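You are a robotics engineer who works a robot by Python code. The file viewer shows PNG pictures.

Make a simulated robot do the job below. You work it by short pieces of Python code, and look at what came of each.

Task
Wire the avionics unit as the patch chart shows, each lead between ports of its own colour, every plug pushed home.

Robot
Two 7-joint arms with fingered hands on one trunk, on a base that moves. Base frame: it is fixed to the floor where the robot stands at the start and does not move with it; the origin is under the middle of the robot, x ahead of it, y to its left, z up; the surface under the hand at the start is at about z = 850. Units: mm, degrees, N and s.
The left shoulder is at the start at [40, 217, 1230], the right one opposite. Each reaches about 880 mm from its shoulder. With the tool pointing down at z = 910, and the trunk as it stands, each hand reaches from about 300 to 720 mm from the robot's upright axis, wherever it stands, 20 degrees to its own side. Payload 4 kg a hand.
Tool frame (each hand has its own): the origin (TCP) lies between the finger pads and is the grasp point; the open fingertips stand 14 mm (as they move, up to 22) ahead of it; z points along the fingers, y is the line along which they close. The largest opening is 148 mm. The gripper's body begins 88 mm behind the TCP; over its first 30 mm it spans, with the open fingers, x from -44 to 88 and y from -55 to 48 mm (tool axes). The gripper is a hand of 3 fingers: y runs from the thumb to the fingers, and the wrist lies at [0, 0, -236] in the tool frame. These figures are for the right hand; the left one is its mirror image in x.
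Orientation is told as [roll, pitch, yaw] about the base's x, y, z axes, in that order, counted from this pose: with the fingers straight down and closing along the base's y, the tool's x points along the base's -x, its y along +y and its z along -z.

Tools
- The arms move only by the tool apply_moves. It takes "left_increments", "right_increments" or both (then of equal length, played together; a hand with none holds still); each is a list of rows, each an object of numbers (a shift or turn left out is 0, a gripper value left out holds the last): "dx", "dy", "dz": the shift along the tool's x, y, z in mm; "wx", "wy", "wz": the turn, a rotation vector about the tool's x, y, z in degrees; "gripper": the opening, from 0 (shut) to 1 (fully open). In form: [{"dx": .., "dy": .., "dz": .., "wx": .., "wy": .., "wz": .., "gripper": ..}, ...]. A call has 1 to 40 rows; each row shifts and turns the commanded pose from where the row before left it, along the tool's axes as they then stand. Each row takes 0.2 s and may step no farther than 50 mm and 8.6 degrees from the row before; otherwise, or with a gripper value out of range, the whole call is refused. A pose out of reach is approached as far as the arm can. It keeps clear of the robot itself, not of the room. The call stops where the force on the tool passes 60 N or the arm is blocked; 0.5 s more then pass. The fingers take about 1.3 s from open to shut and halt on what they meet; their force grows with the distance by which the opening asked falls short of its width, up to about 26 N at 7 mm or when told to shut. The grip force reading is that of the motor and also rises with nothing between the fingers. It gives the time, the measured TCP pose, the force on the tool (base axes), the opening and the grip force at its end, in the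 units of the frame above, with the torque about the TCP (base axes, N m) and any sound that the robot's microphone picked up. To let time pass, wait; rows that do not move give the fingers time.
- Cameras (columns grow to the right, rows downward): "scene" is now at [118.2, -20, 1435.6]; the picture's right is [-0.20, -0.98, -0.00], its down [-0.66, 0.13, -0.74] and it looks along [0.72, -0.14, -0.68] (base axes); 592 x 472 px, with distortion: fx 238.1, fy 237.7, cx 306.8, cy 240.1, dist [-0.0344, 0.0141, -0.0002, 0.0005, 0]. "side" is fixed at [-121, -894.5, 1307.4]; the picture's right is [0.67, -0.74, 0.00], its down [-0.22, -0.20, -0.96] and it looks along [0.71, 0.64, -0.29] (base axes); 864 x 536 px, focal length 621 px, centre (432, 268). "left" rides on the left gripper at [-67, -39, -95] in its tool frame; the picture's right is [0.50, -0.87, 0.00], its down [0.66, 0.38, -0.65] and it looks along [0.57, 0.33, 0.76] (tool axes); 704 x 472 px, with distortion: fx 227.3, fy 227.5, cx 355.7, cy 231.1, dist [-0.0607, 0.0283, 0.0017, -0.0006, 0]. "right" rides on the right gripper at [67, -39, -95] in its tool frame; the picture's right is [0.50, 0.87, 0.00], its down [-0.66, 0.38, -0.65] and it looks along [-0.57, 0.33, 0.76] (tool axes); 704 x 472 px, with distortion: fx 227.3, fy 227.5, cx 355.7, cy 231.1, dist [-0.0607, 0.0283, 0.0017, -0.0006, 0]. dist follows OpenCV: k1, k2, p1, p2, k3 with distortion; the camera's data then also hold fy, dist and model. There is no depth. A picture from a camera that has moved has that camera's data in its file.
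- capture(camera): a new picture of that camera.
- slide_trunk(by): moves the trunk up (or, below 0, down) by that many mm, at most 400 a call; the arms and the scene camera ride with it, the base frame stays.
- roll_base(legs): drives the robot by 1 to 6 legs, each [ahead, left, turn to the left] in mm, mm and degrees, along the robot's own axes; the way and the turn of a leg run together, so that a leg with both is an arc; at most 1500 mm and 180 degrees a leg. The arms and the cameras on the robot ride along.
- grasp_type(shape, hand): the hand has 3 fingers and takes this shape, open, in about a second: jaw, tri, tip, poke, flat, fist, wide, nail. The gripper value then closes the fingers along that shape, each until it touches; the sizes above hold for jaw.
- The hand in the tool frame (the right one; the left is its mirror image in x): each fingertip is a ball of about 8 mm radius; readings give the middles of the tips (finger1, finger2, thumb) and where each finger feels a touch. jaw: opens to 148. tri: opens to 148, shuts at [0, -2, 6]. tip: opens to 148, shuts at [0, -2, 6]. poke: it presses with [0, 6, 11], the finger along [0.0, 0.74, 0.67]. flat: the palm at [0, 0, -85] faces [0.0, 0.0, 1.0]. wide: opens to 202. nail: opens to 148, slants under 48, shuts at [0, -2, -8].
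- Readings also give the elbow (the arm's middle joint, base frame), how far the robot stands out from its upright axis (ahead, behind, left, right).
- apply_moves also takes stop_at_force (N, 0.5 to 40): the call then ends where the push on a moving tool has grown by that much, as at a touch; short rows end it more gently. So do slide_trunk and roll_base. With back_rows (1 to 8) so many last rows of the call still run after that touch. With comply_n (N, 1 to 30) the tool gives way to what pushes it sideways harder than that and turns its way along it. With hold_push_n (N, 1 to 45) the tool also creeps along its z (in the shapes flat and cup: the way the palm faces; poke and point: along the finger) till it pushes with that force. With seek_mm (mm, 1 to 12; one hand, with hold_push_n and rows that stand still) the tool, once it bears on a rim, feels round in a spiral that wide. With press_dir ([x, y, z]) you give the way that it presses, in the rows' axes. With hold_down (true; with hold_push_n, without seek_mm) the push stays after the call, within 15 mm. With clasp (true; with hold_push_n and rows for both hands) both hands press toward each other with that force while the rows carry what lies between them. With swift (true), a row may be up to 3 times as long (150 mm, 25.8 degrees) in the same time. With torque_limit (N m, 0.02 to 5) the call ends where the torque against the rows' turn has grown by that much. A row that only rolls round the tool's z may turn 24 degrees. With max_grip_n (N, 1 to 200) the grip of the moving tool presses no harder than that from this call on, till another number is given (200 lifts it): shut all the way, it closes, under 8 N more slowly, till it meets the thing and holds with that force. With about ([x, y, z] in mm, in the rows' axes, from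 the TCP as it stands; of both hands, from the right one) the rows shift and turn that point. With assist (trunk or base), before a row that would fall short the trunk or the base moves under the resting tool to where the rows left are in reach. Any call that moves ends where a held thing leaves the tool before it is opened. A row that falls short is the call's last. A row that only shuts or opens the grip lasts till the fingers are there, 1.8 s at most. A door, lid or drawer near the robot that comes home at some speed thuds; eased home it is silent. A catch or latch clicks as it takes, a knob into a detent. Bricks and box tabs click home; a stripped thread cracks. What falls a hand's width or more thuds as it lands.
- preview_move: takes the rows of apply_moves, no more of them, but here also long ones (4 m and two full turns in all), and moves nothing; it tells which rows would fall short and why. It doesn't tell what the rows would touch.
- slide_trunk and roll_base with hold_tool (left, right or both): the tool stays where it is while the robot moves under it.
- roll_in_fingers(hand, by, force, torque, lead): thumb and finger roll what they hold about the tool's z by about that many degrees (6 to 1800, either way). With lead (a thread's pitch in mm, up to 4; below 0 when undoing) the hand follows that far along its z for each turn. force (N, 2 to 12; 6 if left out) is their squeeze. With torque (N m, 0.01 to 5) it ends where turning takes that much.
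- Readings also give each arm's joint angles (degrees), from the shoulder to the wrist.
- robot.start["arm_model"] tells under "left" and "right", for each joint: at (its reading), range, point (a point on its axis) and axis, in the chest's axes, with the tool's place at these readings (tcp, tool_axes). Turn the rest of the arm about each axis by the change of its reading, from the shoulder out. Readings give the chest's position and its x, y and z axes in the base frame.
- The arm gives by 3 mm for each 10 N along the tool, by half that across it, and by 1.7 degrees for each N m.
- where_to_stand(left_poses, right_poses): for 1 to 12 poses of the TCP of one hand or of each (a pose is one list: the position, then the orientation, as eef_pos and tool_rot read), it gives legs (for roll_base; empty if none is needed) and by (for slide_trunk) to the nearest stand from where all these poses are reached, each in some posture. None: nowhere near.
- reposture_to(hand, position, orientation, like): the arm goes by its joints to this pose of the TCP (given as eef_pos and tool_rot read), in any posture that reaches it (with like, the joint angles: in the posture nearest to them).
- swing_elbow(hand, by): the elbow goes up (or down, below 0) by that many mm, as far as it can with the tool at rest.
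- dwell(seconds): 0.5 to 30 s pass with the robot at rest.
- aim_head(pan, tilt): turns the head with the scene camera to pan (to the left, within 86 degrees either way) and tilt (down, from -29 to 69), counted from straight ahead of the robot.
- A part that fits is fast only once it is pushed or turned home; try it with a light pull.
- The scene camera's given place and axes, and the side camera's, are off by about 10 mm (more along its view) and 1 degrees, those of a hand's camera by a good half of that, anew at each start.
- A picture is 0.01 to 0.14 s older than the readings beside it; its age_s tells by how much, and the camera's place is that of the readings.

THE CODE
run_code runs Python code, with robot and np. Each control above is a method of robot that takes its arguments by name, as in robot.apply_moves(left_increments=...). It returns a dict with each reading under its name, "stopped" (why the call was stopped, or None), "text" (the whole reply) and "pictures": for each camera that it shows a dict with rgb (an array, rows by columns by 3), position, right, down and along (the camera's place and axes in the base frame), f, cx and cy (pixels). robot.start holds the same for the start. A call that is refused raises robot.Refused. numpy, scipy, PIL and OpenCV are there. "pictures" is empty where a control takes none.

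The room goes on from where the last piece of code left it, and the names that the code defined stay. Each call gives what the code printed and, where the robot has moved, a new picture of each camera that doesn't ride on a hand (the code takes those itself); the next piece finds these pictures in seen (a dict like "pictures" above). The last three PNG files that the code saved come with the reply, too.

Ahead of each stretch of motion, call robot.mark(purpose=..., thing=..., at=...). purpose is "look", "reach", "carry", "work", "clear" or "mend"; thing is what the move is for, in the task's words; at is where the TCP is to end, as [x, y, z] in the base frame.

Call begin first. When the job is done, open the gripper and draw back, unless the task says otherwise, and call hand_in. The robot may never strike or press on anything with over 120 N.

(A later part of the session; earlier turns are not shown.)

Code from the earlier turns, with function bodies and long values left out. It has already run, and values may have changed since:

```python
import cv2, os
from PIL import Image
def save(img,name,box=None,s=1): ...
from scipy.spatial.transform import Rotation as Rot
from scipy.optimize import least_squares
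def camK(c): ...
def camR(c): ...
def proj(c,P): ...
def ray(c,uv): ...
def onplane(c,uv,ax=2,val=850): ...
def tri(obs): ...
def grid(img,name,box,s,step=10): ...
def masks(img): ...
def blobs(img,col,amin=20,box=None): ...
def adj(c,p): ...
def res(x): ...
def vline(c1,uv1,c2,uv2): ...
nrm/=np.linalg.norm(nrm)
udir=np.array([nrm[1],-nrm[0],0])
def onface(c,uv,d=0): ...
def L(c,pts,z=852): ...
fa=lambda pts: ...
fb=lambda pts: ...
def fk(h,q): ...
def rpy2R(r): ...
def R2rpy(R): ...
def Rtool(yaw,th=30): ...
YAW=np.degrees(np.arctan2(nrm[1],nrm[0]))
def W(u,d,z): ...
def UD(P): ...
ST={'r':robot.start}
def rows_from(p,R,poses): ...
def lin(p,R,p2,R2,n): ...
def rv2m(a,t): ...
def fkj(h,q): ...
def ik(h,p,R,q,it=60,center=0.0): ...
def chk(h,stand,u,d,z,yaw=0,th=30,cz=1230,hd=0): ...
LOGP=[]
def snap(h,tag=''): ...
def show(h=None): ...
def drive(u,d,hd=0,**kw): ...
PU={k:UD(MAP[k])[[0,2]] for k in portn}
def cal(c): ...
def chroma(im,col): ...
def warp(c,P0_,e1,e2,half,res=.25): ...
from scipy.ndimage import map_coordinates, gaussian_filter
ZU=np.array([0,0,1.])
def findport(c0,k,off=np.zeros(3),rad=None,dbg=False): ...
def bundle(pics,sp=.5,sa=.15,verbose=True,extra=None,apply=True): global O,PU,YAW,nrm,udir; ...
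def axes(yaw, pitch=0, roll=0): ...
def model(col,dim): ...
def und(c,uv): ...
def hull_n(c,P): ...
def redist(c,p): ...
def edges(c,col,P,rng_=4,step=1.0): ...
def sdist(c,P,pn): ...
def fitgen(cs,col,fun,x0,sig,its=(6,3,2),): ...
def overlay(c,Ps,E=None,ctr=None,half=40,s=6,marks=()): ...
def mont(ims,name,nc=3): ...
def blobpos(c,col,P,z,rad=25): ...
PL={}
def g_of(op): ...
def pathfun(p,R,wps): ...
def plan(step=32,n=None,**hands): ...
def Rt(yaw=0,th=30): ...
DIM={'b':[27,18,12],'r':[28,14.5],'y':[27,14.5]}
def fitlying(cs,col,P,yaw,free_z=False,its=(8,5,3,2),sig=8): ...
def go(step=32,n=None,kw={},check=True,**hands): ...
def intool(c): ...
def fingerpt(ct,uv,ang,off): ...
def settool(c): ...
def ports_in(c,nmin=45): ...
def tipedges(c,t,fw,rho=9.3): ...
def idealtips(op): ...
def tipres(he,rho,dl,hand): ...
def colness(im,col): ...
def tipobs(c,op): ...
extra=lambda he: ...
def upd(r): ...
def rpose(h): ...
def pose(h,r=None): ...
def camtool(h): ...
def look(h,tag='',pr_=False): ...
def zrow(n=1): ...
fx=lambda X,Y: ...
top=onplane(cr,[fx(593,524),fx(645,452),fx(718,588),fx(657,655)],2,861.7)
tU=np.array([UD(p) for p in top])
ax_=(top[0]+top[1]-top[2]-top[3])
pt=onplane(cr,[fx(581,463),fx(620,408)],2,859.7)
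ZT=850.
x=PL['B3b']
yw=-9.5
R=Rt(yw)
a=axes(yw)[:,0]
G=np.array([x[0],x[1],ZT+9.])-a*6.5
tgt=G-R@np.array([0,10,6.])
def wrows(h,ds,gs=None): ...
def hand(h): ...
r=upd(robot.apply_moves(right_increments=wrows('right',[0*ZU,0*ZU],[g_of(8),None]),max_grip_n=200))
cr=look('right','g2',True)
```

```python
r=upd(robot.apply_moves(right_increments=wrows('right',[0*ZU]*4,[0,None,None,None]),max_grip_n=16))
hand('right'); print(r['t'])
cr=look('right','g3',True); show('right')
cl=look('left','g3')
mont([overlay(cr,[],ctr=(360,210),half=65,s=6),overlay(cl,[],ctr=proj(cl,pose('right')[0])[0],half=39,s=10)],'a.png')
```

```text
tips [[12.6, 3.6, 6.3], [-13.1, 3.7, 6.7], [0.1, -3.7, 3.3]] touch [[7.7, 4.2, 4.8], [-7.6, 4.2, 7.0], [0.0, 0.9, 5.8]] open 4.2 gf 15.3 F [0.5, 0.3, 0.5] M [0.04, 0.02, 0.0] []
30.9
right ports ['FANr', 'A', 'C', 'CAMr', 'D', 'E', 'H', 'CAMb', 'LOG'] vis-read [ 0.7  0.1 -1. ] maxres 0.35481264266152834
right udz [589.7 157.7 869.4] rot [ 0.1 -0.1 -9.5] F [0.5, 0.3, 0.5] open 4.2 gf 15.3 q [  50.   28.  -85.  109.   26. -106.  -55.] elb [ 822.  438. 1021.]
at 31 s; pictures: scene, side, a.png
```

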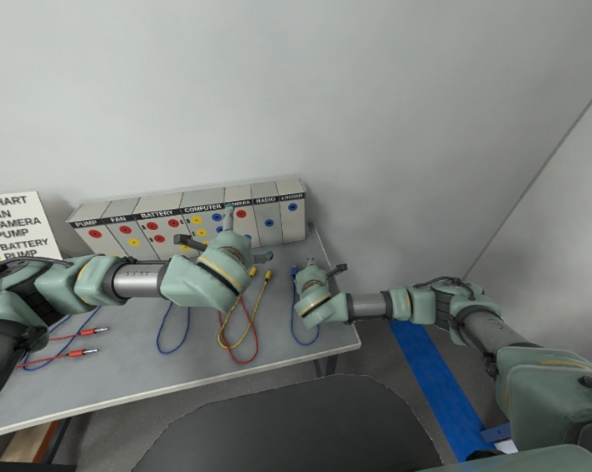

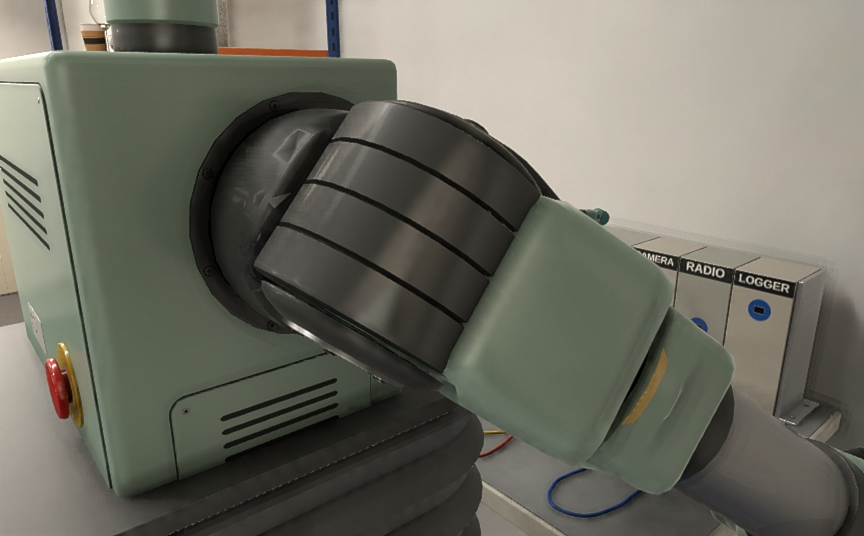

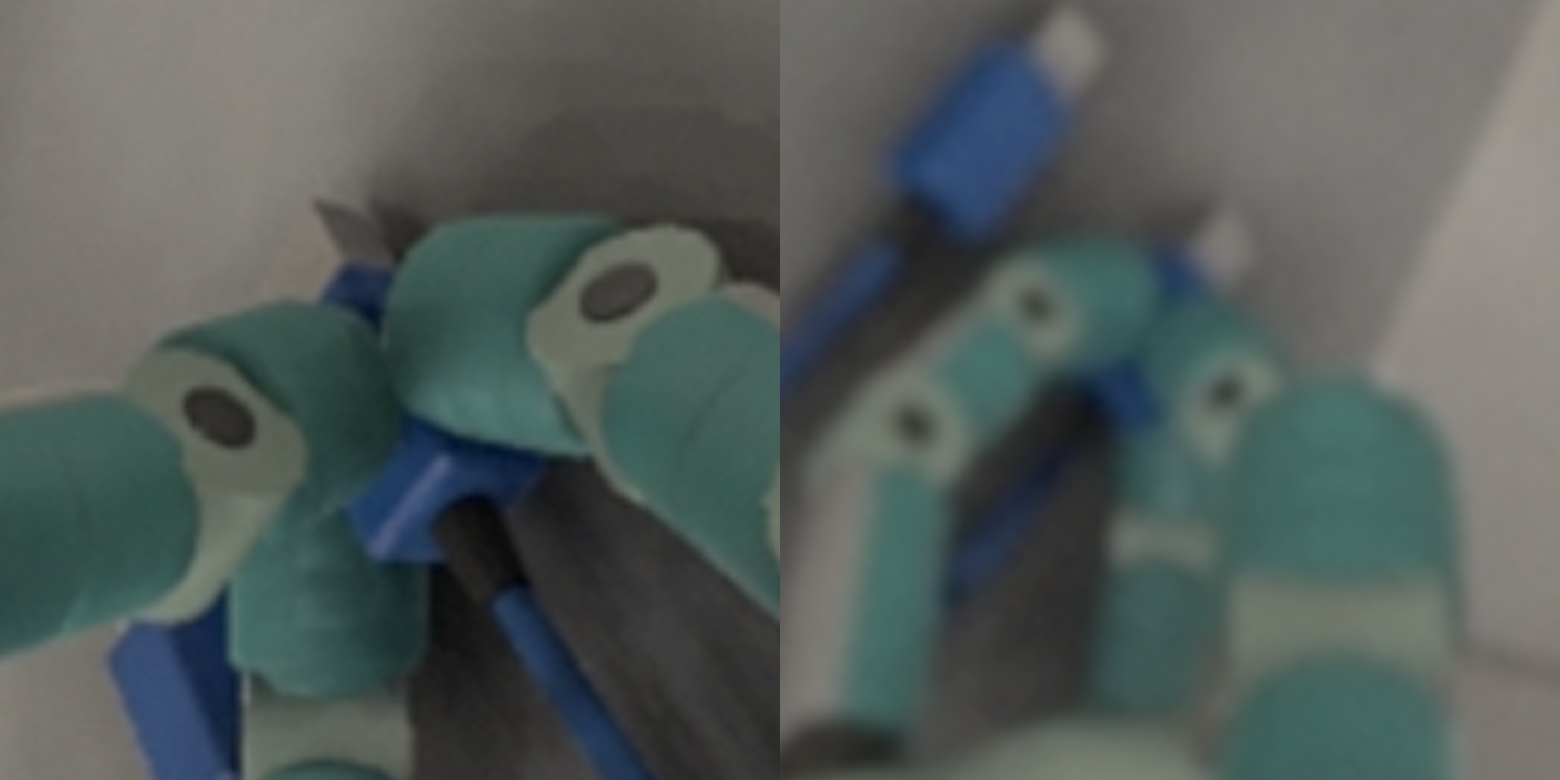

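```python
robot.mark(purpose='carry',thing='blue lead plug to LOGGER',at=list(W(600,120,990)))
r=upd(robot.apply_moves(right_increments=wrows('right',[ZU*5,ZU*10+nrm*2,ZU*14+nrm*4,ZU*11+nrm*4,ZU*0])))
hand('right'); print(r['t'])
cr=look('right','g4',True); show('right')
cl=look('left','g4')
mont([overlay(cr,[],ctr=(360,210),half=65,s=6),overlay(cl,[],ctr=proj(cl,pose('right')[0])[0],half=39,s=10)],'a.png')
```

```text
tips [[12.6, 3.6, 6.3], [-13.1, 3.7, 6.7], [-0.5, -3.9, 2.6]] touch [[7.9, 3.9, 5.6], [-7.6, 4.8, 6.7], [0.1, 0.8, 6.4]] open 4.3 gf 15.9 F [1.3, -0.1, 0.1] M [0.0, -0.01, 0.0] []
32.3
right ports ['C', 'CAMr', 'D', 'G', 'RAD', 'LOG'] vis-read [ 0.6 -0.2 -0.6] maxres 0.09608678299485973
right udz [589.4 146.2 909.1] rot [ 0.1 -0.1 -9.5] F [1.3, -0.1, 0.1] open 4.3 gf 15.9 q [  53.   29.  -82.  112.   32. -110.  -57.] elb [ 824.  428. 1034.]
at 32 s; pictures: scene, side, a.png
```

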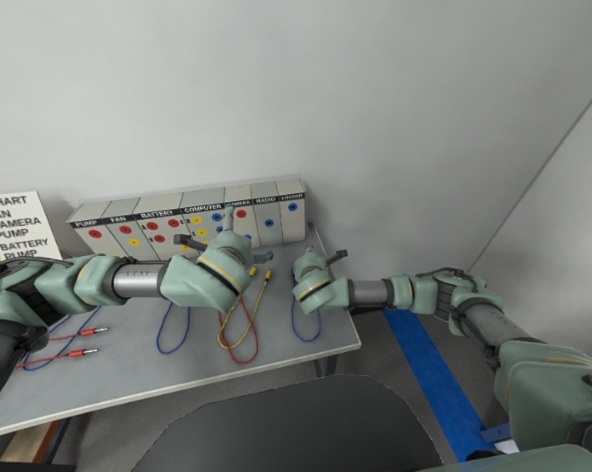

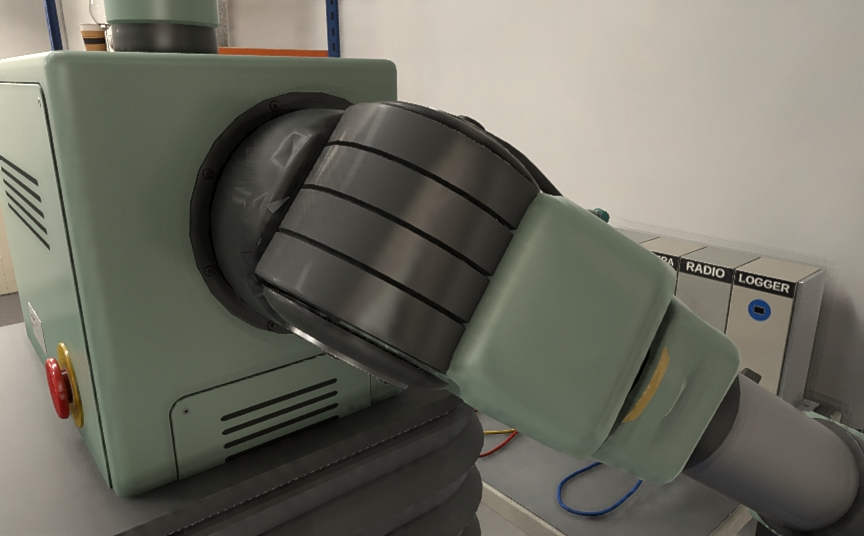

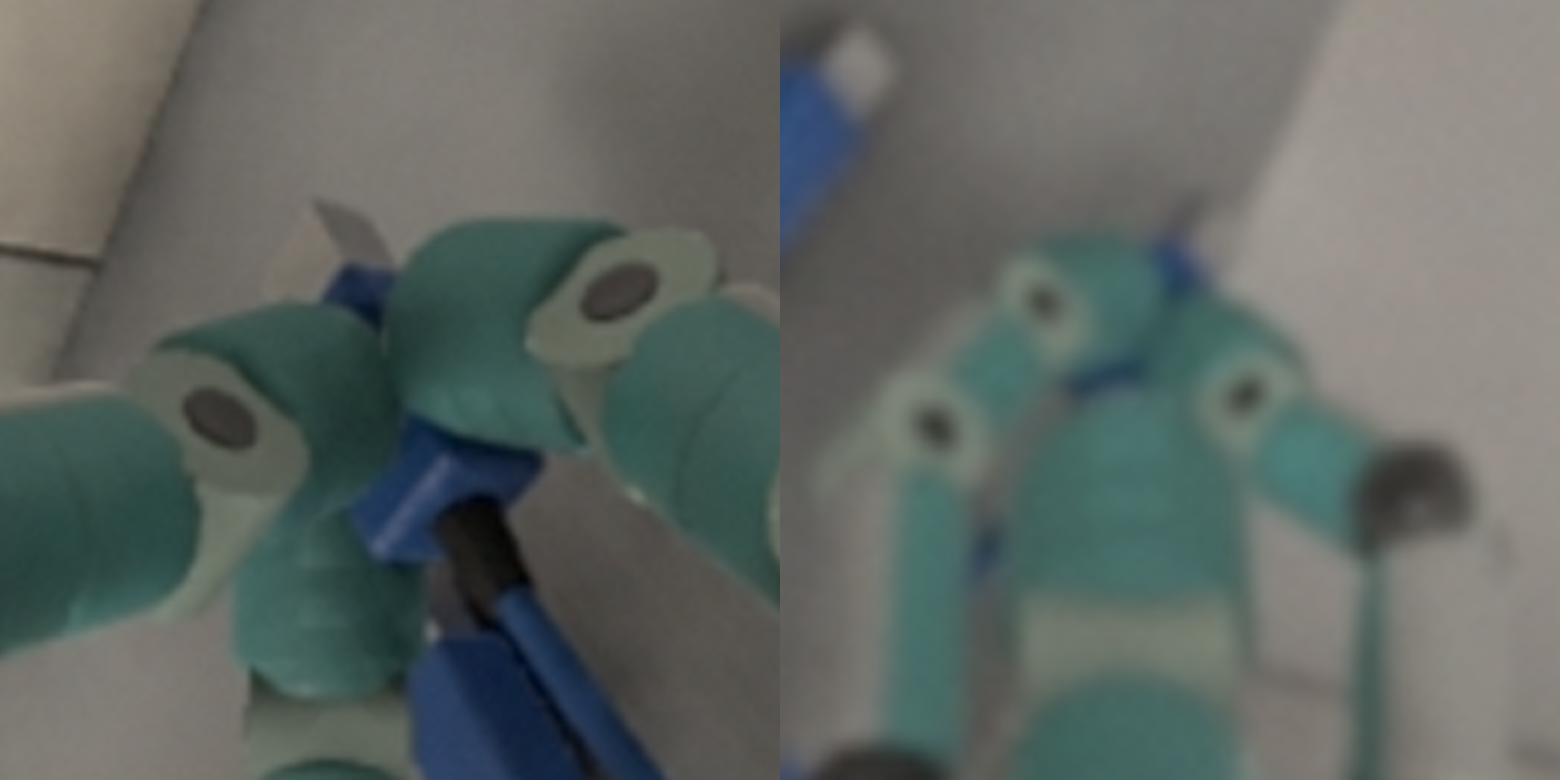

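```python
# plug models: origin at the centre of the body's front face, x along the pin
MD={'b':dict(L=25.5,w=15.8,h=11.3,pl=12.,pw=11.3,ph=7.,rl=10.,r0=3.4,r1=2.6),
    'r':dict(L=27.,D=14.5,pl=25.,pd=6.,rl=10.,r0=3.6,r1=2.6),'y':dict(L=27.,D=14.5,pl=14.,pd=3.5,rl=10.,r0=3.6,r1=2.6)}
_a=np.arange(48)/48*2*np.pi
def ring(x,r_): return np.c_[np.full(48,x),r_*np.cos(_a),r_*np.sin(_a)]
def boxv(x0,x1,w,h): return np.array([[x,y,z] for x in(x0,x1) for y in(-w/2,w/2) for z in(-h/2,h/2)])
def parts(col,m=None):
    m=m or MD[col]; rel=('c',-m['L']-m['rl'],-m['L'],m['r1'],m['r0'])
    if col=='b': return [('b',-m['L'],0,m['w'],m['h']),('b',0,m['pl'],m['pw'],m['ph']),rel]
    return [('c',-m['L'],0,m['D']/2,m['D']/2),('c',0,m['pl'],m['pd']/2,m['pd']/2),rel]
def inside(pt,X,eps=.15):
    k,x0,x1,a_,b_=pt; ok=(X[...,0]>x0+eps)&(X[...,0]<x1-eps)
    if k=='b': return ok&(np.abs(X[...,1])<a_/2-eps)&(np.abs(X[...,2])<b_/2-eps)
    return ok&(np.hypot(X[...,1],X[...,2])<a_+(b_-a_)*(X[...,0]-x0)/(x1-x0)-eps)
def samples(pts,cam,ns=None):
    # edge samples (point, tangent, part); the count does not depend on the sizes
    S=[];T=[];I=[]
    for i,(k,x0,x1,a_,b_) in enumerate(pts):
        segs=[]
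        if k=='b':
            V=boxv(x0,x1,a_,b_)
            for p in range(8):
                for bit in(1,2,4):
                    if not p&bit: segs.append((V[p],V[p|bit],(24 if i==0 else 12) if bit==4 else 10))
        else:
            ph=np.arctan2(cam[2],cam[1]); da=np.arccos(min(1,(a_+b_)/2/np.hypot(cam[1],cam[2])))
            for t in(ph-da,ph+da):
                e=np.array([0,np.cos(t),np.sin(t)]); segs.append((np.array([x0,0,0])+e*a_,np.array([x1,0,0])+e*b_,24 if i<2 else 10))
            for x,r_ in((x0,a_),(x1,b_)):
                if (i==2 and x==x1) or (i==1 and x==x0): continue
                st=1 if i==0 else 4
                S+=list(ring(x,r_)[::st]); T+=list(np.c_[np.zeros(48),-np.sin(_a),np.cos(_a)][::st]); I+=[i]*(48//st)
        for A_,B_,n in segs:
            t=np.linspace(.1,.9,n)[:,None]; S+=list(A_+(B_-A_)*t); T+=[(B_-A_)/np.linalg.norm(B_-A_)]*n; I+=[i]*n
    return np.array(S),np.array(T),np.array(I)
def visible(pts,S,cam):
    v=cam-S; v/=np.linalg.norm(v,axis=1)[:,None]; X=S[:,None]+v[:,None]*np.r_[np.arange(.4,6,.3),np.arange(6,40,.8)][None,:,None]
    return ~np.any([inside(p,X).any(1) for p in pts],0)
def fmask(c):
    if 'fm' not in c:
        f=gaussian_filter(c['rgb'].astype(np.float32),(.7,.7,0)); R,G,B=f[...,0],f[...,1],f[...,2]
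        m=((G-R)>6+.03*G)&((G-B)>-.06*G); m=cv2.morphologyEx(m.astype(np.uint8),cv2.MORPH_OPEN,np.ones((3,3),np.uint8))
        c['fm']=cv2.distanceTransform(1-m,cv2.DIST_L2,3); c['sm']=f
    return c['fm']
def match(c,pts,P,A,rg):
    cam=A.T@(c['position']-P); S,T,I=samples(pts,cam); vis=visible(pts,S,cam); fm=fmask(c)
    uv=proj(c,P+S@A.T); t=proj(c,P+(S+.1*T)@A.T)-uv; tl=np.linalg.norm(t,axis=1); N=np.c_[t[:,1],-t[:,0]]/tl[:,None]
    Hh,Ww=fm.shape; vis&=(uv[:,0]>3)&(uv[:,0]<Ww-4)&(uv[:,1]>3)&(uv[:,1]<Hh-4)
    o=np.arange(-rg-1,rg+1.01,.25); X=uv[:,None]+N[:,None]*o[None,:,None]; tt=t/tl[:,None]
    v=sum(np.stack([map_coordinates(c['sm'][...,k],[X[...,1]+s_*tt[:,1:2],X[...,0]+s_*tt[:,0:1]],order=1,mode='nearest') for k in range(3)],-1) for s_ in(-.8,0,.8))/3
    g=np.linalg.norm(v[:,6:]-v[:,:-6],axis=2); oo=o[3:-3]; d=map_coordinates(fm,[X[:,3:-3,1],X[:,3:-3,0]],order=1,mode='nearest')
    pk=np.zeros_like(g,bool); pk[:,1:-1]=(g[:,1:-1]>=g[:,:-2])&(g[:,1:-1]>=g[:,2:]); pk&=(d>2.5)&(g>4)
    sc_=np.where(pk,np.sqrt(g)*np.exp(-.5*(oo/(rg*.7))**2),0); j=sc_.argmax(1); ar=np.arange(len(j))
    vis&=(sc_.max(1)>0)&(d[:,len(oo)//2]>1.5); j=np.clip(j,1,g.shape[1]-2)
    den=g[ar,j-1]-2*g[ar,j]+g[ar,j+1]; off=oo[j]+.25*np.clip(.5*(g[ar,j-1]-g[ar,j+1])/np.minimum(den,-1e-6),-.5,.5)
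    w=np.minimum(g[ar,j]/15,1)*np.sqrt(np.minimum(tl*10,1.5))
    return dict(idx=np.where(vis)[0],uv=(uv+N*off[:,None])[vis],N=N[vis],w=w[vis],cam=cam)
def fitplug(cs,col,fun,x0,prior,its=(4,3,2,1.5),cw=None):
    # fun(x)->(P,A,parts)
    x=np.array(x0,float); cw=cw or [1]*len(cs)
    for rg in its:
        P,A,pts=fun(x); M=[match(c,pts,P,A,rg) for c in cs]
        def res(x):
            P,A,pts=fun(x); r_=[]
            for c,m,w_ in zip(cs,M,cw):
                S=samples(pts,m['cam'])[0][m['idx']]
                if len(S): r_.append(((proj(c,P+S@A.T)-m['uv'])*m['N']).sum(1)*m['w']*w_/.5)
            e=np.concatenate(r_) if r_ else np.zeros(0); e=np.sign(e)*np.sqrt(np.log1p(e*e))*.7
            return np.r_[e,prior(x)]
        f=least_squares(res,x,x_scale=1.,max_nfev=15); x=f.x
    return x,M,f
def drawplug(c,P,A,pts,M=None,half=55,s=7,marks=(),ctr=None):
    cam=A.T@(c['position']-P); S,T,I=samples(pts,cam); vis=visible(pts,S,cam); uv=proj(c,P+S@A.T)[vis]
    ctr=proj(c,P-A[:,0]*8)[0] if ctr is None else ctr; im=overlay(c,[],None,ctr=ctr,half=half,s=s,marks=marks); x0,y0=int(ctr[0]-half),int(ctr[1]-half)
    for p in uv: cv2.circle(im,(int(round((p[0]-x0)*s)),int(round((p[1]-y0)*s))),1,(0,255,0),-1)
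    if M is not None:
        for p in M['uv']: cv2.circle(im,(int(round((p[0]-x0)*s)),int(round((p[1]-y0)*s))),1,(255,255,255),-1)
    return im
def relook(c):
    # vision-fixed camera for a logged picture
    c2=cal(c); ks=list(c['ports'])
    f=least_squares(lambda x:np.r_[x[:3]/.9,x[3:]/.1,(proj(adj(c2,x),[W(PU[k][0],0,PU[k][1]) for k in ks])-[c['ports'][k]['uv'] for k in ks]).ravel()/.2],np.zeros(6),loss='soft_l1',f_scale=2)
    return adj(c2,f.x)
C={(c['hand'][0]+c['tag']):relook(c) for c in LOGP if len(c['ports'])>1}
keys=['L','w','h','pl','pw','ph','rl','r0','r1']; m0=np.array([MD['b'][k] for k in keys])
fun=lambda x:(x[:3],axes(x[3]),parts('b',dict(zip(keys,x[4:]))))
x0=np.r_[PL['B3b'][:2]+axes(-10)[:2,0]*12.5,855.8,-10,m0]
cs=[C['rh2'],C['rh3'],C['lst1'],C['rst1']]
x,M,f=fitplug(cs,'b',fun,x0,lambda x:np.r_[(x[4:]-m0)/2,(x[2]-x[6]/2-850.2)/.5],cw=[1,1,.6,.6])
print(UD(x[:3]),x[3],dict(zip(keys,x[4:].round(1).tolist())))
mont([drawplug(c,*fun(x),m) for c,m in zip(cs[:2],M)],'a.png')
```

```text
[592.4 138.5 854.6] -9.2706758892033 {'L': 27.1, 'w': 14.5, 'h': 13.1, 'pl': 12.3, 'pw': 12.2, 'ph': 7.8, 'rl': 10.6, 'r0': 3.6, 'r1': 2.5}
at 32 s; pictures: a.png
```

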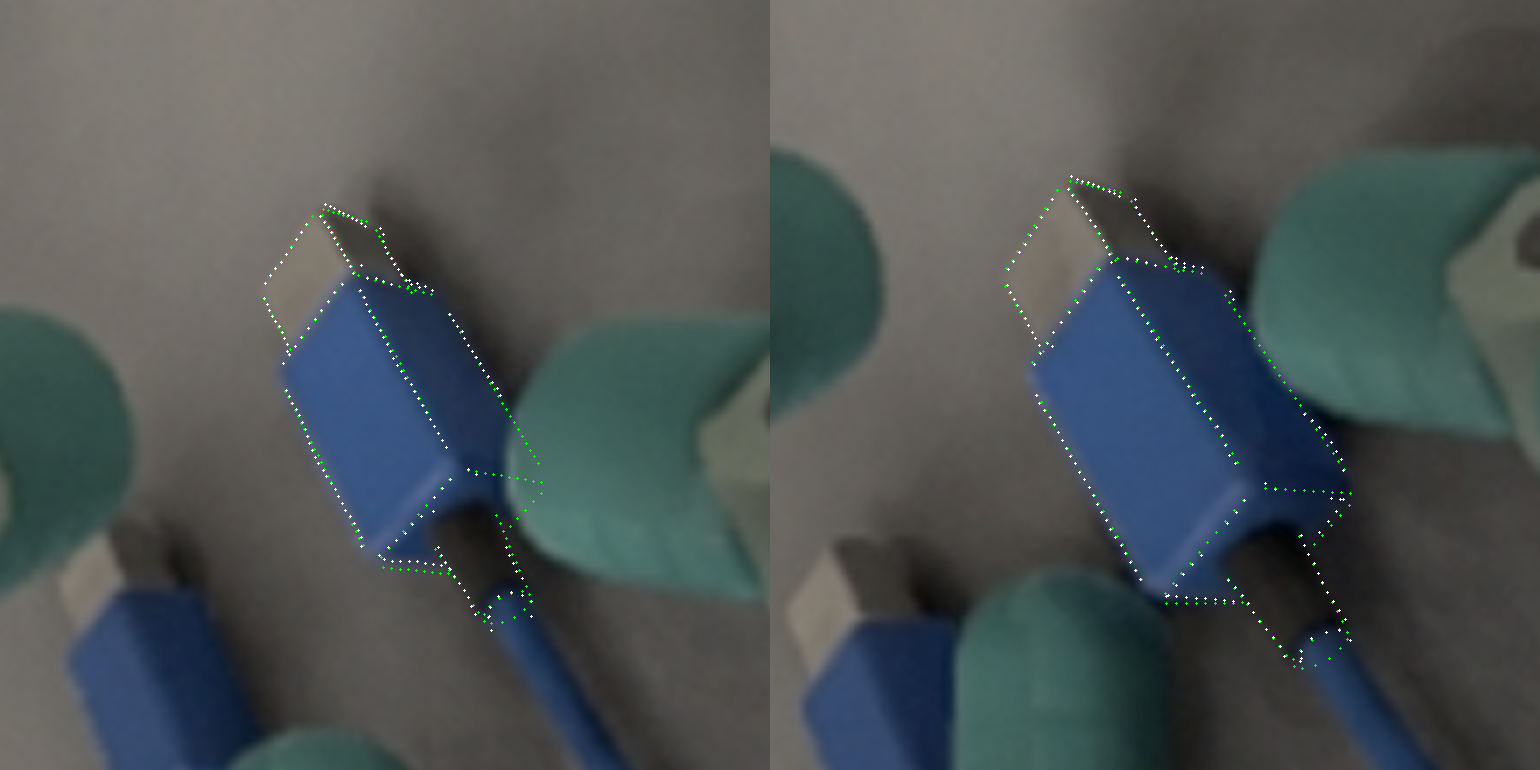

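```python
ZT=849.; MD['b'].update(L=26.8,w=14.6,h=12.8,pl=12.2,pw=12.1,ph=7.8,rl=10.5,r0=3.5,r1=2.5)
HOLD={}
t30=np.radians(30); A30=np.c_[[0,-np.sin(t30),np.cos(t30)],[-1.,0,0],[0,-np.cos(t30),-np.sin(t30)]]  # plug axes in the tool frame
def Ah(x): return A30@Rot.from_euler('ZYX',[x[3],-x[4],x[5]],degrees=True).as_matrix()
def inhand(h,col,cs,x0=None,its=(4,3,2,1.5),cw=None,sx=.5,name='a.png',syaw=2.):
    p,R=pose(h); pts=parts(col)
    if x0 is None: x0=HOLD[h]['x'] if h in HOLD else np.r_[np.array([0,6.5,7])+A30[:,0]*19.5,0,0,0]
    tips=np.array(ST['r'][h+'_fingertips']); xm=.5*(tips[0,0]+tips[1,0])/2
    fun=lambda x:(p+R@x[:3],R@Ah(x),pts)
    def prior(x):
        pin=x[:3]-Ah(x)[:,0]*19.5
        return np.r_[(pin[0]-xm)/sx,(x[1:3]-x0[1:3])/4,x[3]/syaw,x[4]/10,x[5]/(3 if col=='b' else .01)]
    x,M,f=fitplug(cs,col,fun,x0,prior,its,cw)
    HOLD[h]=dict(x=x,col=col,P=x[:3],A=Ah(x))
    P,A,_=fun(x); tip=P+A[:,0]*MD[col]['pl']; e=Rot.from_matrix(axes(0).T@A).as_euler('ZYX',degrees=True)*[1,-1,1]
    sdv=np.sqrt(np.diag(np.linalg.inv(f.jac.T@f.jac)))
    print(h,'in tool',x,'sd',sdv,'n',[len(m['idx']) for m in M],'| tip udz',UD(tip),'ypr',e)
    ims=[drawplug(c,P,A,pts,m,half=(50 if c['hand']==h else 25),s=(7 if c['hand']==h else 14)) for c,m in zip(cs,M)]
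    if name: mont(ims,name)
    return ims
ims=inhand('right','b',[cr],name=None); ims+=inhand('right','b',[cr,cl],cw=[1,.7],name=None); mont(ims,'a.png')
```

```text
right in tool [-0.5 -0.4 23.   2.3 -4.4 -0.3] sd [0.3 0.3 0.6 0.4 0.5 1.3] n [92] | tip udz [593.7 114.2 896.9] ypr [-7.3 -4.4 -0.2]
right in tool [-1.1  0.1 24.   2.1 -4.3 -0.6] sd [0.2 0.2 0.4 0.4 0.5 1.2] n [93, 43] | tip udz [593.3 113.5 896.1] ypr [-7.5 -4.3 -0.6]
at 32 s; pictures: none, as the robot has not moved
```

View /workdir/runs/start0/a.png

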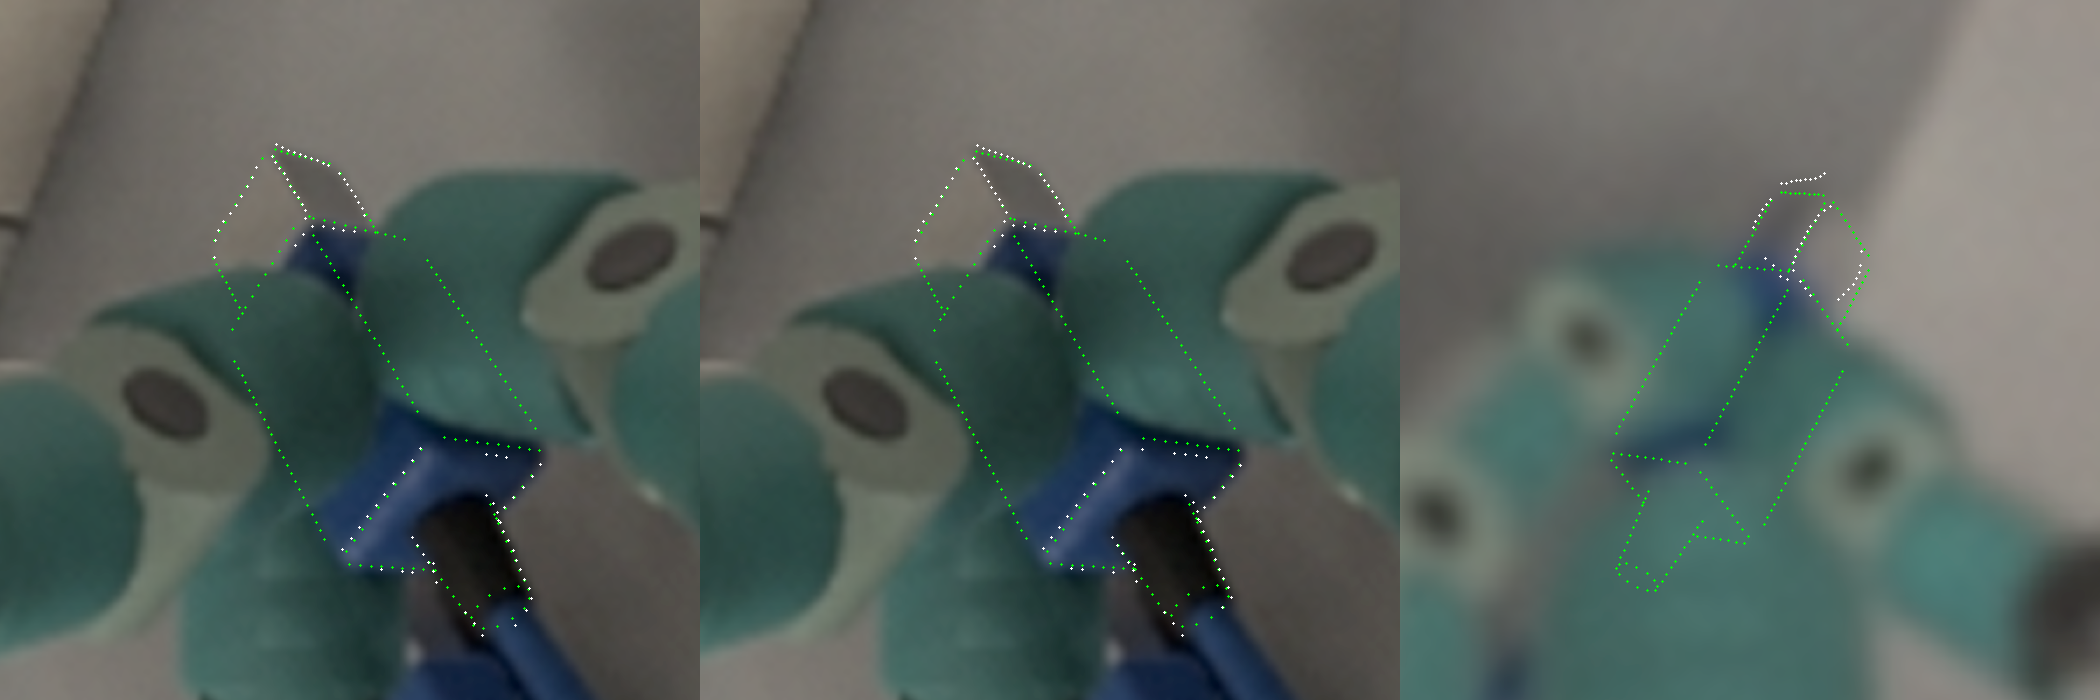

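```python
def mont(ims,name,nc=3):
    h=max(i.shape[0] for i in ims); w=max(i.shape[1] for i in ims); nc=min(nc,len(ims)); nr=-(-len(ims)//nc)
    M=np.zeros((h*nr,w*nc,3),np.uint8)
    for k,i in enumerate(ims): M[(k//nc)*h:(k//nc)*h+i.shape[0],(k%nc)*w:(k%nc)*w+i.shape[1]]=i
    s_=min(1,1500/max(M.shape[:2]))
    if s_<1: M=cv2.resize(M,None,fx=s_,fy=s_,interpolation=cv2.INTER_AREA)
    Image.fromarray(M).save(name)
def zc(col): return ZT+(6 if col=='b' else MD[col]['D']/2)
def lying(cs,col,P,yaw,coarse=True,sig=6,its=(3,2,1.5)):
    # P: guess of the body's middle; returns middle, yaw
    P=np.r_[P[:2],zc(col)]; L_=MD[col]['L']
    if coarse:
        dim=[L_-1,15,11.5] if col=='b' else [L_-1,MD[col]['D']-.5]
        fun=lambda x:np.r_[x[:2],P[2]]+model(col,dim)@axes(x[2]).T
        x,E,f=fitgen(cs,col,fun,np.r_[P[:2],yaw],[sig,sig,6],its=(8,5,3)); P[:2]=x[:2]; yaw=x[2]
    x0=np.r_[P[:2],yaw,0,0]
    def fun(x):
        A=axes(x[2],x[4]); return np.r_[x[:2],P[2]+x[3]]+A[:,0]*L_/2,A,parts(col)
    x,M,f=fitplug(cs,col,fun,x0,lambda x:np.r_[(x[:2]-x0[:2])/4,(x[2]-x0[2])/8,x[3]/.15,x[4]/.5],its)
    Pm=np.r_[x[:2],P[2]]; print('lying',col,UD(Pm),round(x[2],1),'n',[len(m['idx']) for m in M])
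    return Pm,x[2],[drawplug(c,*fun(x),m,half=50,s=5) for c,m in zip(cs,M)]
OPEN=36; ZTOUCH=ZT+23.5
def grasp_pose(P,yaw,col,back=4.5):
    R=Rt(yaw); G=P-axes(yaw)[:,0]*back; p=G-R@np.array([0,8,6.]); p[2]=ZTOUCH
    return p,R
def pre_pose(P,yaw,col):
    p,R=grasp_pose(P,yaw,col); return p-R[:,2]*30+ZU*1,R
P,yw,ims=lying([cl,cr],'b',PL['B3a'][:3],-9); mont(ims,'b.png')
pp,R=pre_pose(P,yw,'b')
robot.mark(purpose='reach',thing='other plug of the blue lead',at=list(P))
pl_,Rl=pose('left')
r=go(right=dict(wp=[(W(678,105,985),Rt(0))]),left=dict(wp=[(pp+ZU*70-udir*35-nrm*10,R),(pp,R)],op=OPEN),step=26)
r=upd(robot.dwell(seconds=.5))
cl=look('left','p1',True); cr=look('right','p1',True); show(); hand('left')
P,yw,ims=lying([cl],'b',P,yw); mont(ims+[cl['rgb']],'a.png')
```

```text
lying b [539. 143. 855.] -9.2 n [170, 150]
left ports ['LOG'] vis-read [-2.5 -2.4 -0.1] maxres 0.08964346095424958
right ports [] vis-read [-0.  -0.7 -0.5] maxres None
left udz [535.3 174.2 889.4] rot [ 0.2  0.1 -9.1] F [0.3, 0.0, -0.4] open 35.8 gf 0.1 q [  65.    6. -103.  100.   34. -104.  -48.] elb [ 230.  358. 1072.]
right udz [678.5 106.6 985.4] rot [-0.2 -0.2 -0.2] F [0.3, -1.0, -0.4] open 3.0 gf 15.8 q [ 65.  47. -82. 116.  35. -82. -77.] elb [ 923.  454. 1123.]
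tips [[-21.6, 13.0, 5.6], [22.0, 12.6, 4.7], [0.6, -25.9, 6.4]] touch None open 35.8 gf 0.1 F [0.3, 0.0, -0.4] M [-0.02, -0.02, 0.04] []
lying b [539.  134.7 855. ] 33.0 n [196]
at 37 s; pictures: scene, side, b.png, a.png
```

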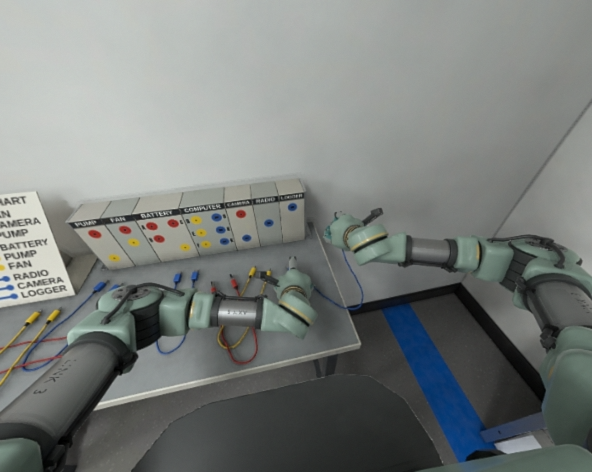

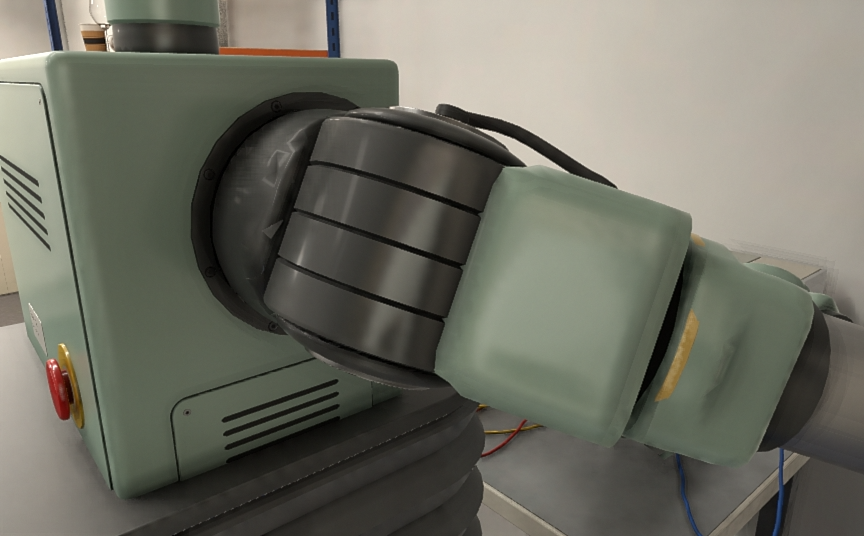

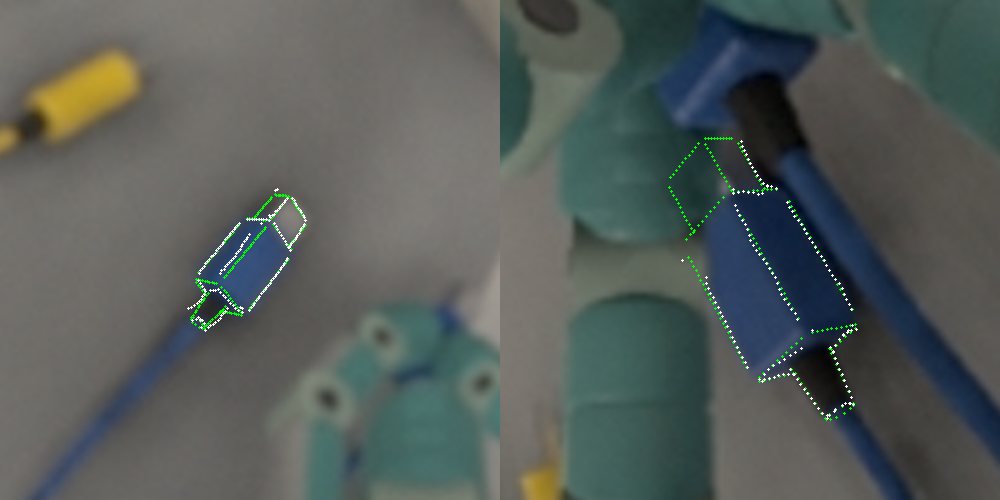

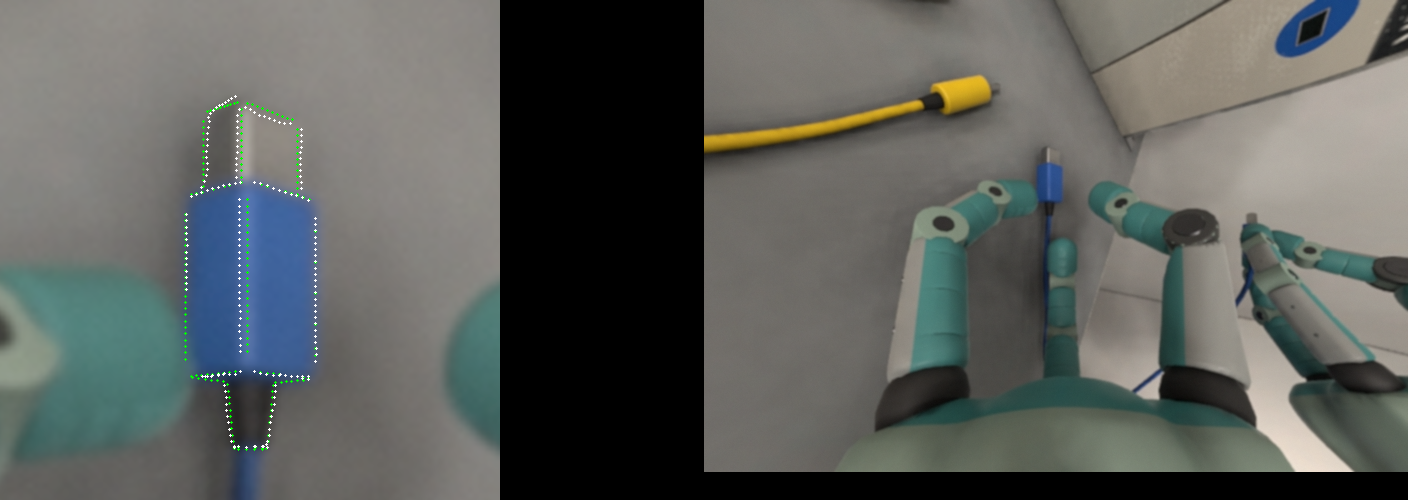

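```python
for yy in(33,28,22):
    p,R=grasp_pose(P,yy,'b'); pr_,Rr=pose('right')
    rows=plan(left=dict(wp=[(p-R[:,2]*22+ZU*3,R),(p+ZU*4,R)]),right=dict(wp=[(pr_+ZU*5,Rt(22,40))]),step=20)
    print(yy,robot.preview_move(**rows)['text'].split('\n')[0:2])
    print(chk('left',(447.7,727.5),*UD(p),yy))
print(ST['r']['text'])
```

```text
33 ['every row is in reach', 'left fingertips at the last pose, as now bent (base frame): [[618.0, -638.0, 862.0], [637.0, -678.0, 862.0], [645.0, -649.0, 895.0]]']
(np.False_, array([  52.,  -23.,  -79.,   45.,   29., -119.,  -39.]), array([ 297.,   48., 1039.]), np.float64(0.19), 0)
28 ['every row is in reach', 'left fingertips at the last pose, as now bent (base frame): [[619.0, -636.0, 862.0], [635.0, -678.0, 862.0], [646.0, -650.0, 895.0]]']
(np.True_, array([  50.,  -20.,  -77.,   54.,   25., -118.,  -44.]), array([ 295.,   64., 1023.]), np.float64(0.25), 3)
22 ['every row is in reach', 'left fingertips at the last pose, as now bent (base frame): [[621.0, -635.0, 862.0], [632.0, -677.0, 862.0], [646.0, -651.0, 896.0]]']
(np.True_, array([  48.,  -16.,  -76.,   62.,   22., -116.,  -50.]), array([ 296.,   90., 1008.]), np.float64(0.31), 7)
t: 36.7
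left_eef_pos: [593.6, -646.0, 889.5]
left_tool_rot: [-59.8, 0.1, 73.9]
left_wrist_force: [0.3, 0.0, -0.4]
left_mean force: [-0.12, 0.21, 0.13]
left_moment: [-0.02, -0.02, 0.04]
left_opening: 35.8
left_finger_force: 0.1
left_shape: jaw
left_fingertips: [[-21.6, 13.0, 5.6], [22.0, 12.6, 4.7], [0.6, -25.9, 6.4]]
left_joint angles: [65.1, 6.5, -103.3, 100.4, 34.5, -104.1, -47.8]
left_elbow: [450.7, -318.0, 1071.9]
right_eef_pos: [645.2, -794.1, 985.9]
right_tool_rot: [-60.2, -0.2, 82.8]
right_wrist_force: [0.3, -1.0, -0.4]
right_mean force: [-0.29, 0.05, -0.14]
right_moment: [-0.01, 0.0, 0.04]
right_opening: 3.0
right_finger_force: 15.8
right_shape: jaw
right_fingertips: [[13.8, 5.6, 5.5], [-12.7, 4.3, 6.7], [0.0, -4.2, 3.9]]
right_touch: [[7.6, 5.2, 7.3], [-8.5, 5.3, 6.7], [0.7, 1.4, 6.5]]
right_joint angles: [65.3, 46.8, -81.6, 115.8, 35.3, -82.2, -76.7]
right_elbow: [271.5, -995.0, 1123.1]
trunk travel left (down, up): [-403.0, 103.0]
robot x, y, heading: [52.5, -489.9, -8.0]
stands out: [645.0, 276.0, 287.0, 532.0]
chest position: [58.6, -496.7, 1232.3]
chest axes: [[0.9902, -0.1395, -0.0045], [0.1395, 0.9902, 0.0013], [0.0043, -0.0019, 1.0]]
head pan, tilt: [-11.3, 42.4]
at 37 s; pictures: scene, side
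```

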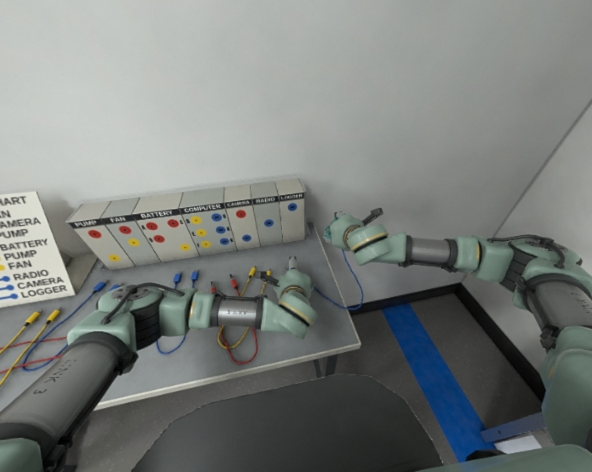

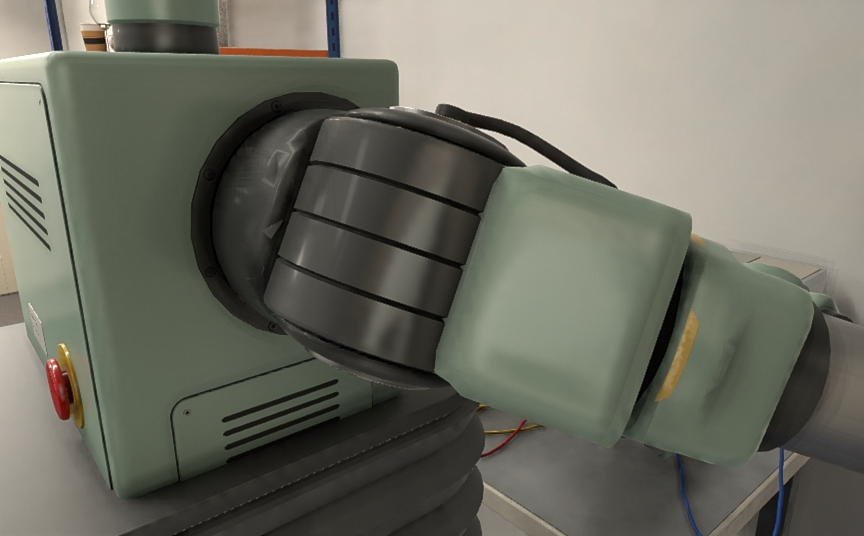

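```python
def go(step=32,n=None,kw={},check=False,hold=2,**hands):
    rows=plan(step,n,**hands)
    if check:
        t=robot.preview_move(**rows)['text']
        if 'fall short' in t: print(t); raise RuntimeError('preview')
    for k in rows: rows[k]=rows[k]+[dict(dx=0.) for _ in range(hold)]
    r=upd(robot.apply_moves(**rows,**kw))
    if 'short' in r['text']: print([l for l in r['text'].split('\n') if 'short' in l])
    return r
p,R=grasp_pose(P,31,'b'); pr_,Rr=pose('right')
r=go(left=dict(wp=[(p-R[:,2]*26+ZU*3,R)]),right=dict(wp=[(pr_+ZU*5,Rt(22,40))]),step=26)
cl=look('left','p2',True); show()
P,yw,ims=lying([cl],'b',P,yw); mont(ims+[cl['rgb']],'a.png')
```

```text
left ports ['CAMb', 'RAD', 'LOG'] vis-read [-2.9 -0.1 -0.8] maxres 0.0904637055429589
left udz [554.2 160.3 887.9] rot [-0.4  0.  30.6] F [0.5, 1.2, -0.6] open 35.8 gf 0.0 q [  54.  -19.  -84.   60.   43. -134.  -28.] elb [ 390.  419. 1039.]
right udz [678.9 106.9 990. ] rot [10.1  0.  22.1] F [0.7, -0.2, -0.1] open 4.2 gf 16.2 q [  79.   53.  -91.  108.   58.  -51. -117.] elb [ 950.  462. 1185.]
lying b [538.2 134.9 855. ] 41.3 n [150]
at 40 s; pictures: scene, side, a.png
```

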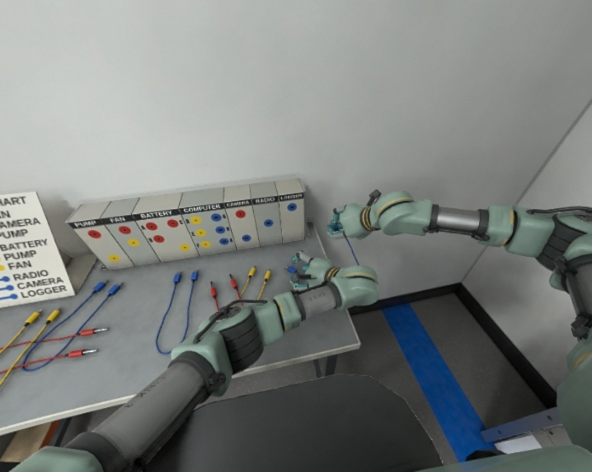

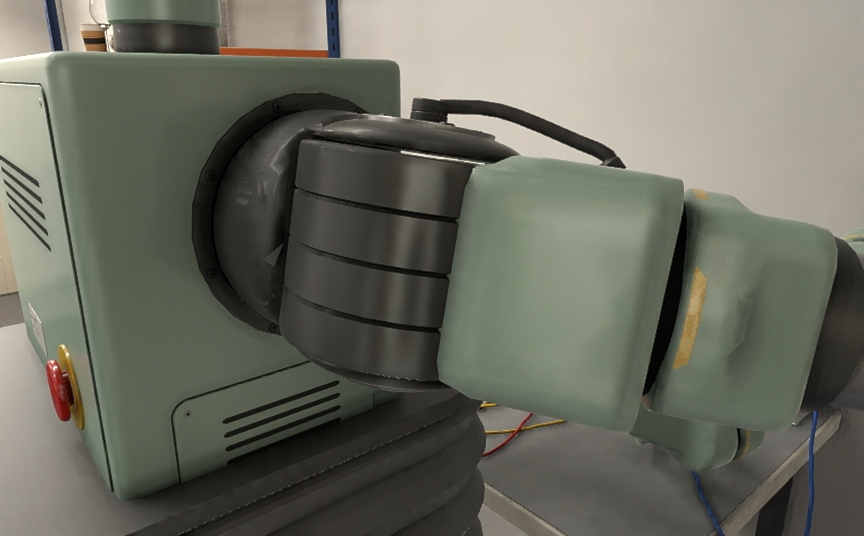

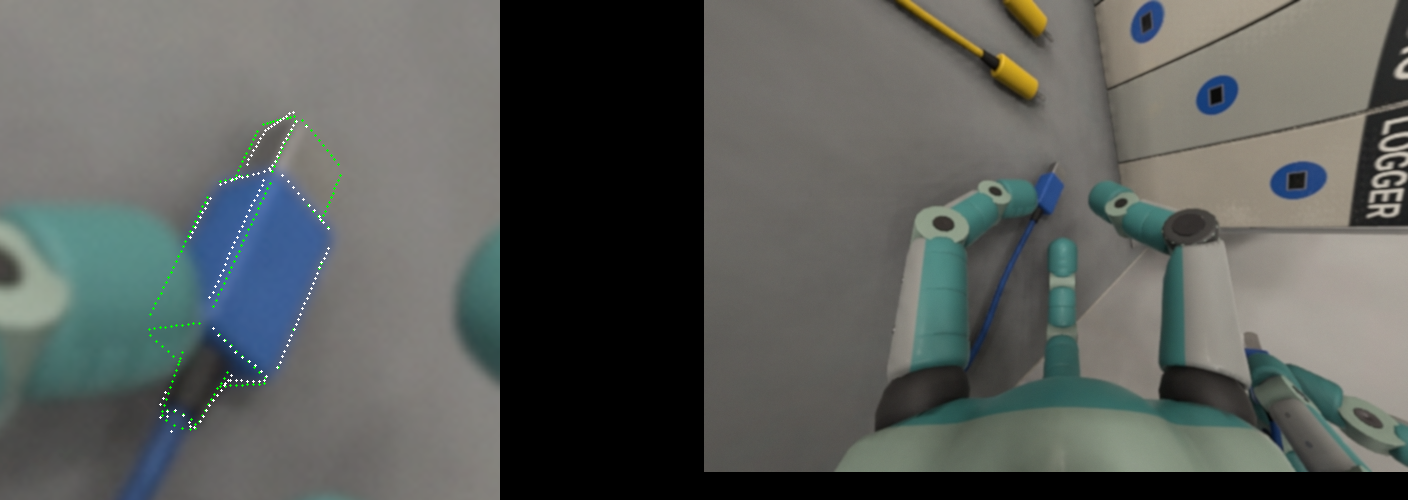

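```python
def close(h,sink=3.5,f=16):
    r=upd(robot.apply_moves(**{h+'_increments':wrows(h,[-ZU*sink*.55,-ZU*sink*.45,0*ZU],[0,None,None])},max_grip_n=7))
    hand(h)
    r=upd(robot.apply_moves(**{h+'_increments':wrows(h,[0*ZU]*3,[0,None,None])},max_grip_n=f)); hand(h); return r
p,R=grasp_pose(P,36,'b'); p=p+ZU*2.5
r=go(left=dict(wp=[(p,R)]),step=14,hold=0)
r=upd(robot.apply_moves(left_increments=rows_from(p,R,lin(p,R,p-ZU*6,R,4)),stop_at_force=2.5)); hand('left')
cl=look('left','p3',True); show('left')
P2,yw2,ims=lying([cl],'b',P,yw,coarse=False); pp,RR=pose('left'); print('plug in tool',RR.T@(P2-pp))
close('left')
cl=look('left','p4',True)
ims+=inhand('left','b',[cl],name=None,syaw=4); mont(ims,'a.png')
```

```text
["left hand out of reach, approached as far as the arm can: row 3 (row 3: the arm would meet the robot's body; short by 8.0 mm and 2.0 degrees)"]
tips [[-21.6, 13.0, 5.6], [22.0, 12.6, 4.7], [0.6, -25.9, 6.4]] touch None open 35.8 gf 0.0 F [0.5, -0.1, 0.9] M [0.0, -0.02, 0.04] []
left ports ['CAMb', 'RAD', 'LOG'] vis-read [-0.8  0.   0.4] maxres 0.07010986942088948
left udz [547.  147.8 875.4] rot [ 0.   0.2 33.2] F [0.5, -0.1, 0.9] open 35.8 gf 0.0 q [  57.  -20.  -90.   53.   47. -128.  -26.] elb [ 397.  410. 1055.]
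lying b [538.  134.9 855. ] 40.8 n [171]
plug in tool [-0.5  9.8 23.9]
tips [[-14.5, 8.6, 6.9], [14.9, 7.6, 7.6], [0.2, -9.4, 5.9]] touch [[-7.7, 6.9, 8.2], [8.2, 7.3, 7.9], None] open 8.4 gf 0.2 F [-0.5, -0.9, 0.4] M [0.0, 0.0, 0.0] []
tips [[-7.8, 4.9, 7.4], [10.6, 4.1, 6.4], [-0.2, -5.5, 7.1]] touch None open 0.0 gf 2.3 F [-0.6, 0.0, 1.0] M [-0.01, 0.01, -0.01] []
left ports ['CAMb', 'RAD', 'LOG'] vis-read [-2.3  0.3 -0.2] maxres 0.12620665901611972
left in tool [ 0.3 -3.7 26.1  1.   4.4 -8.7] sd [0.5 0.2 1.  1.1 1.4 1.2] n [52] | tip udz [526.3 118.2 863.1] ypr [34.4  4.5 -8.8]
at 46 s; pictures: scene, side, a.png
```

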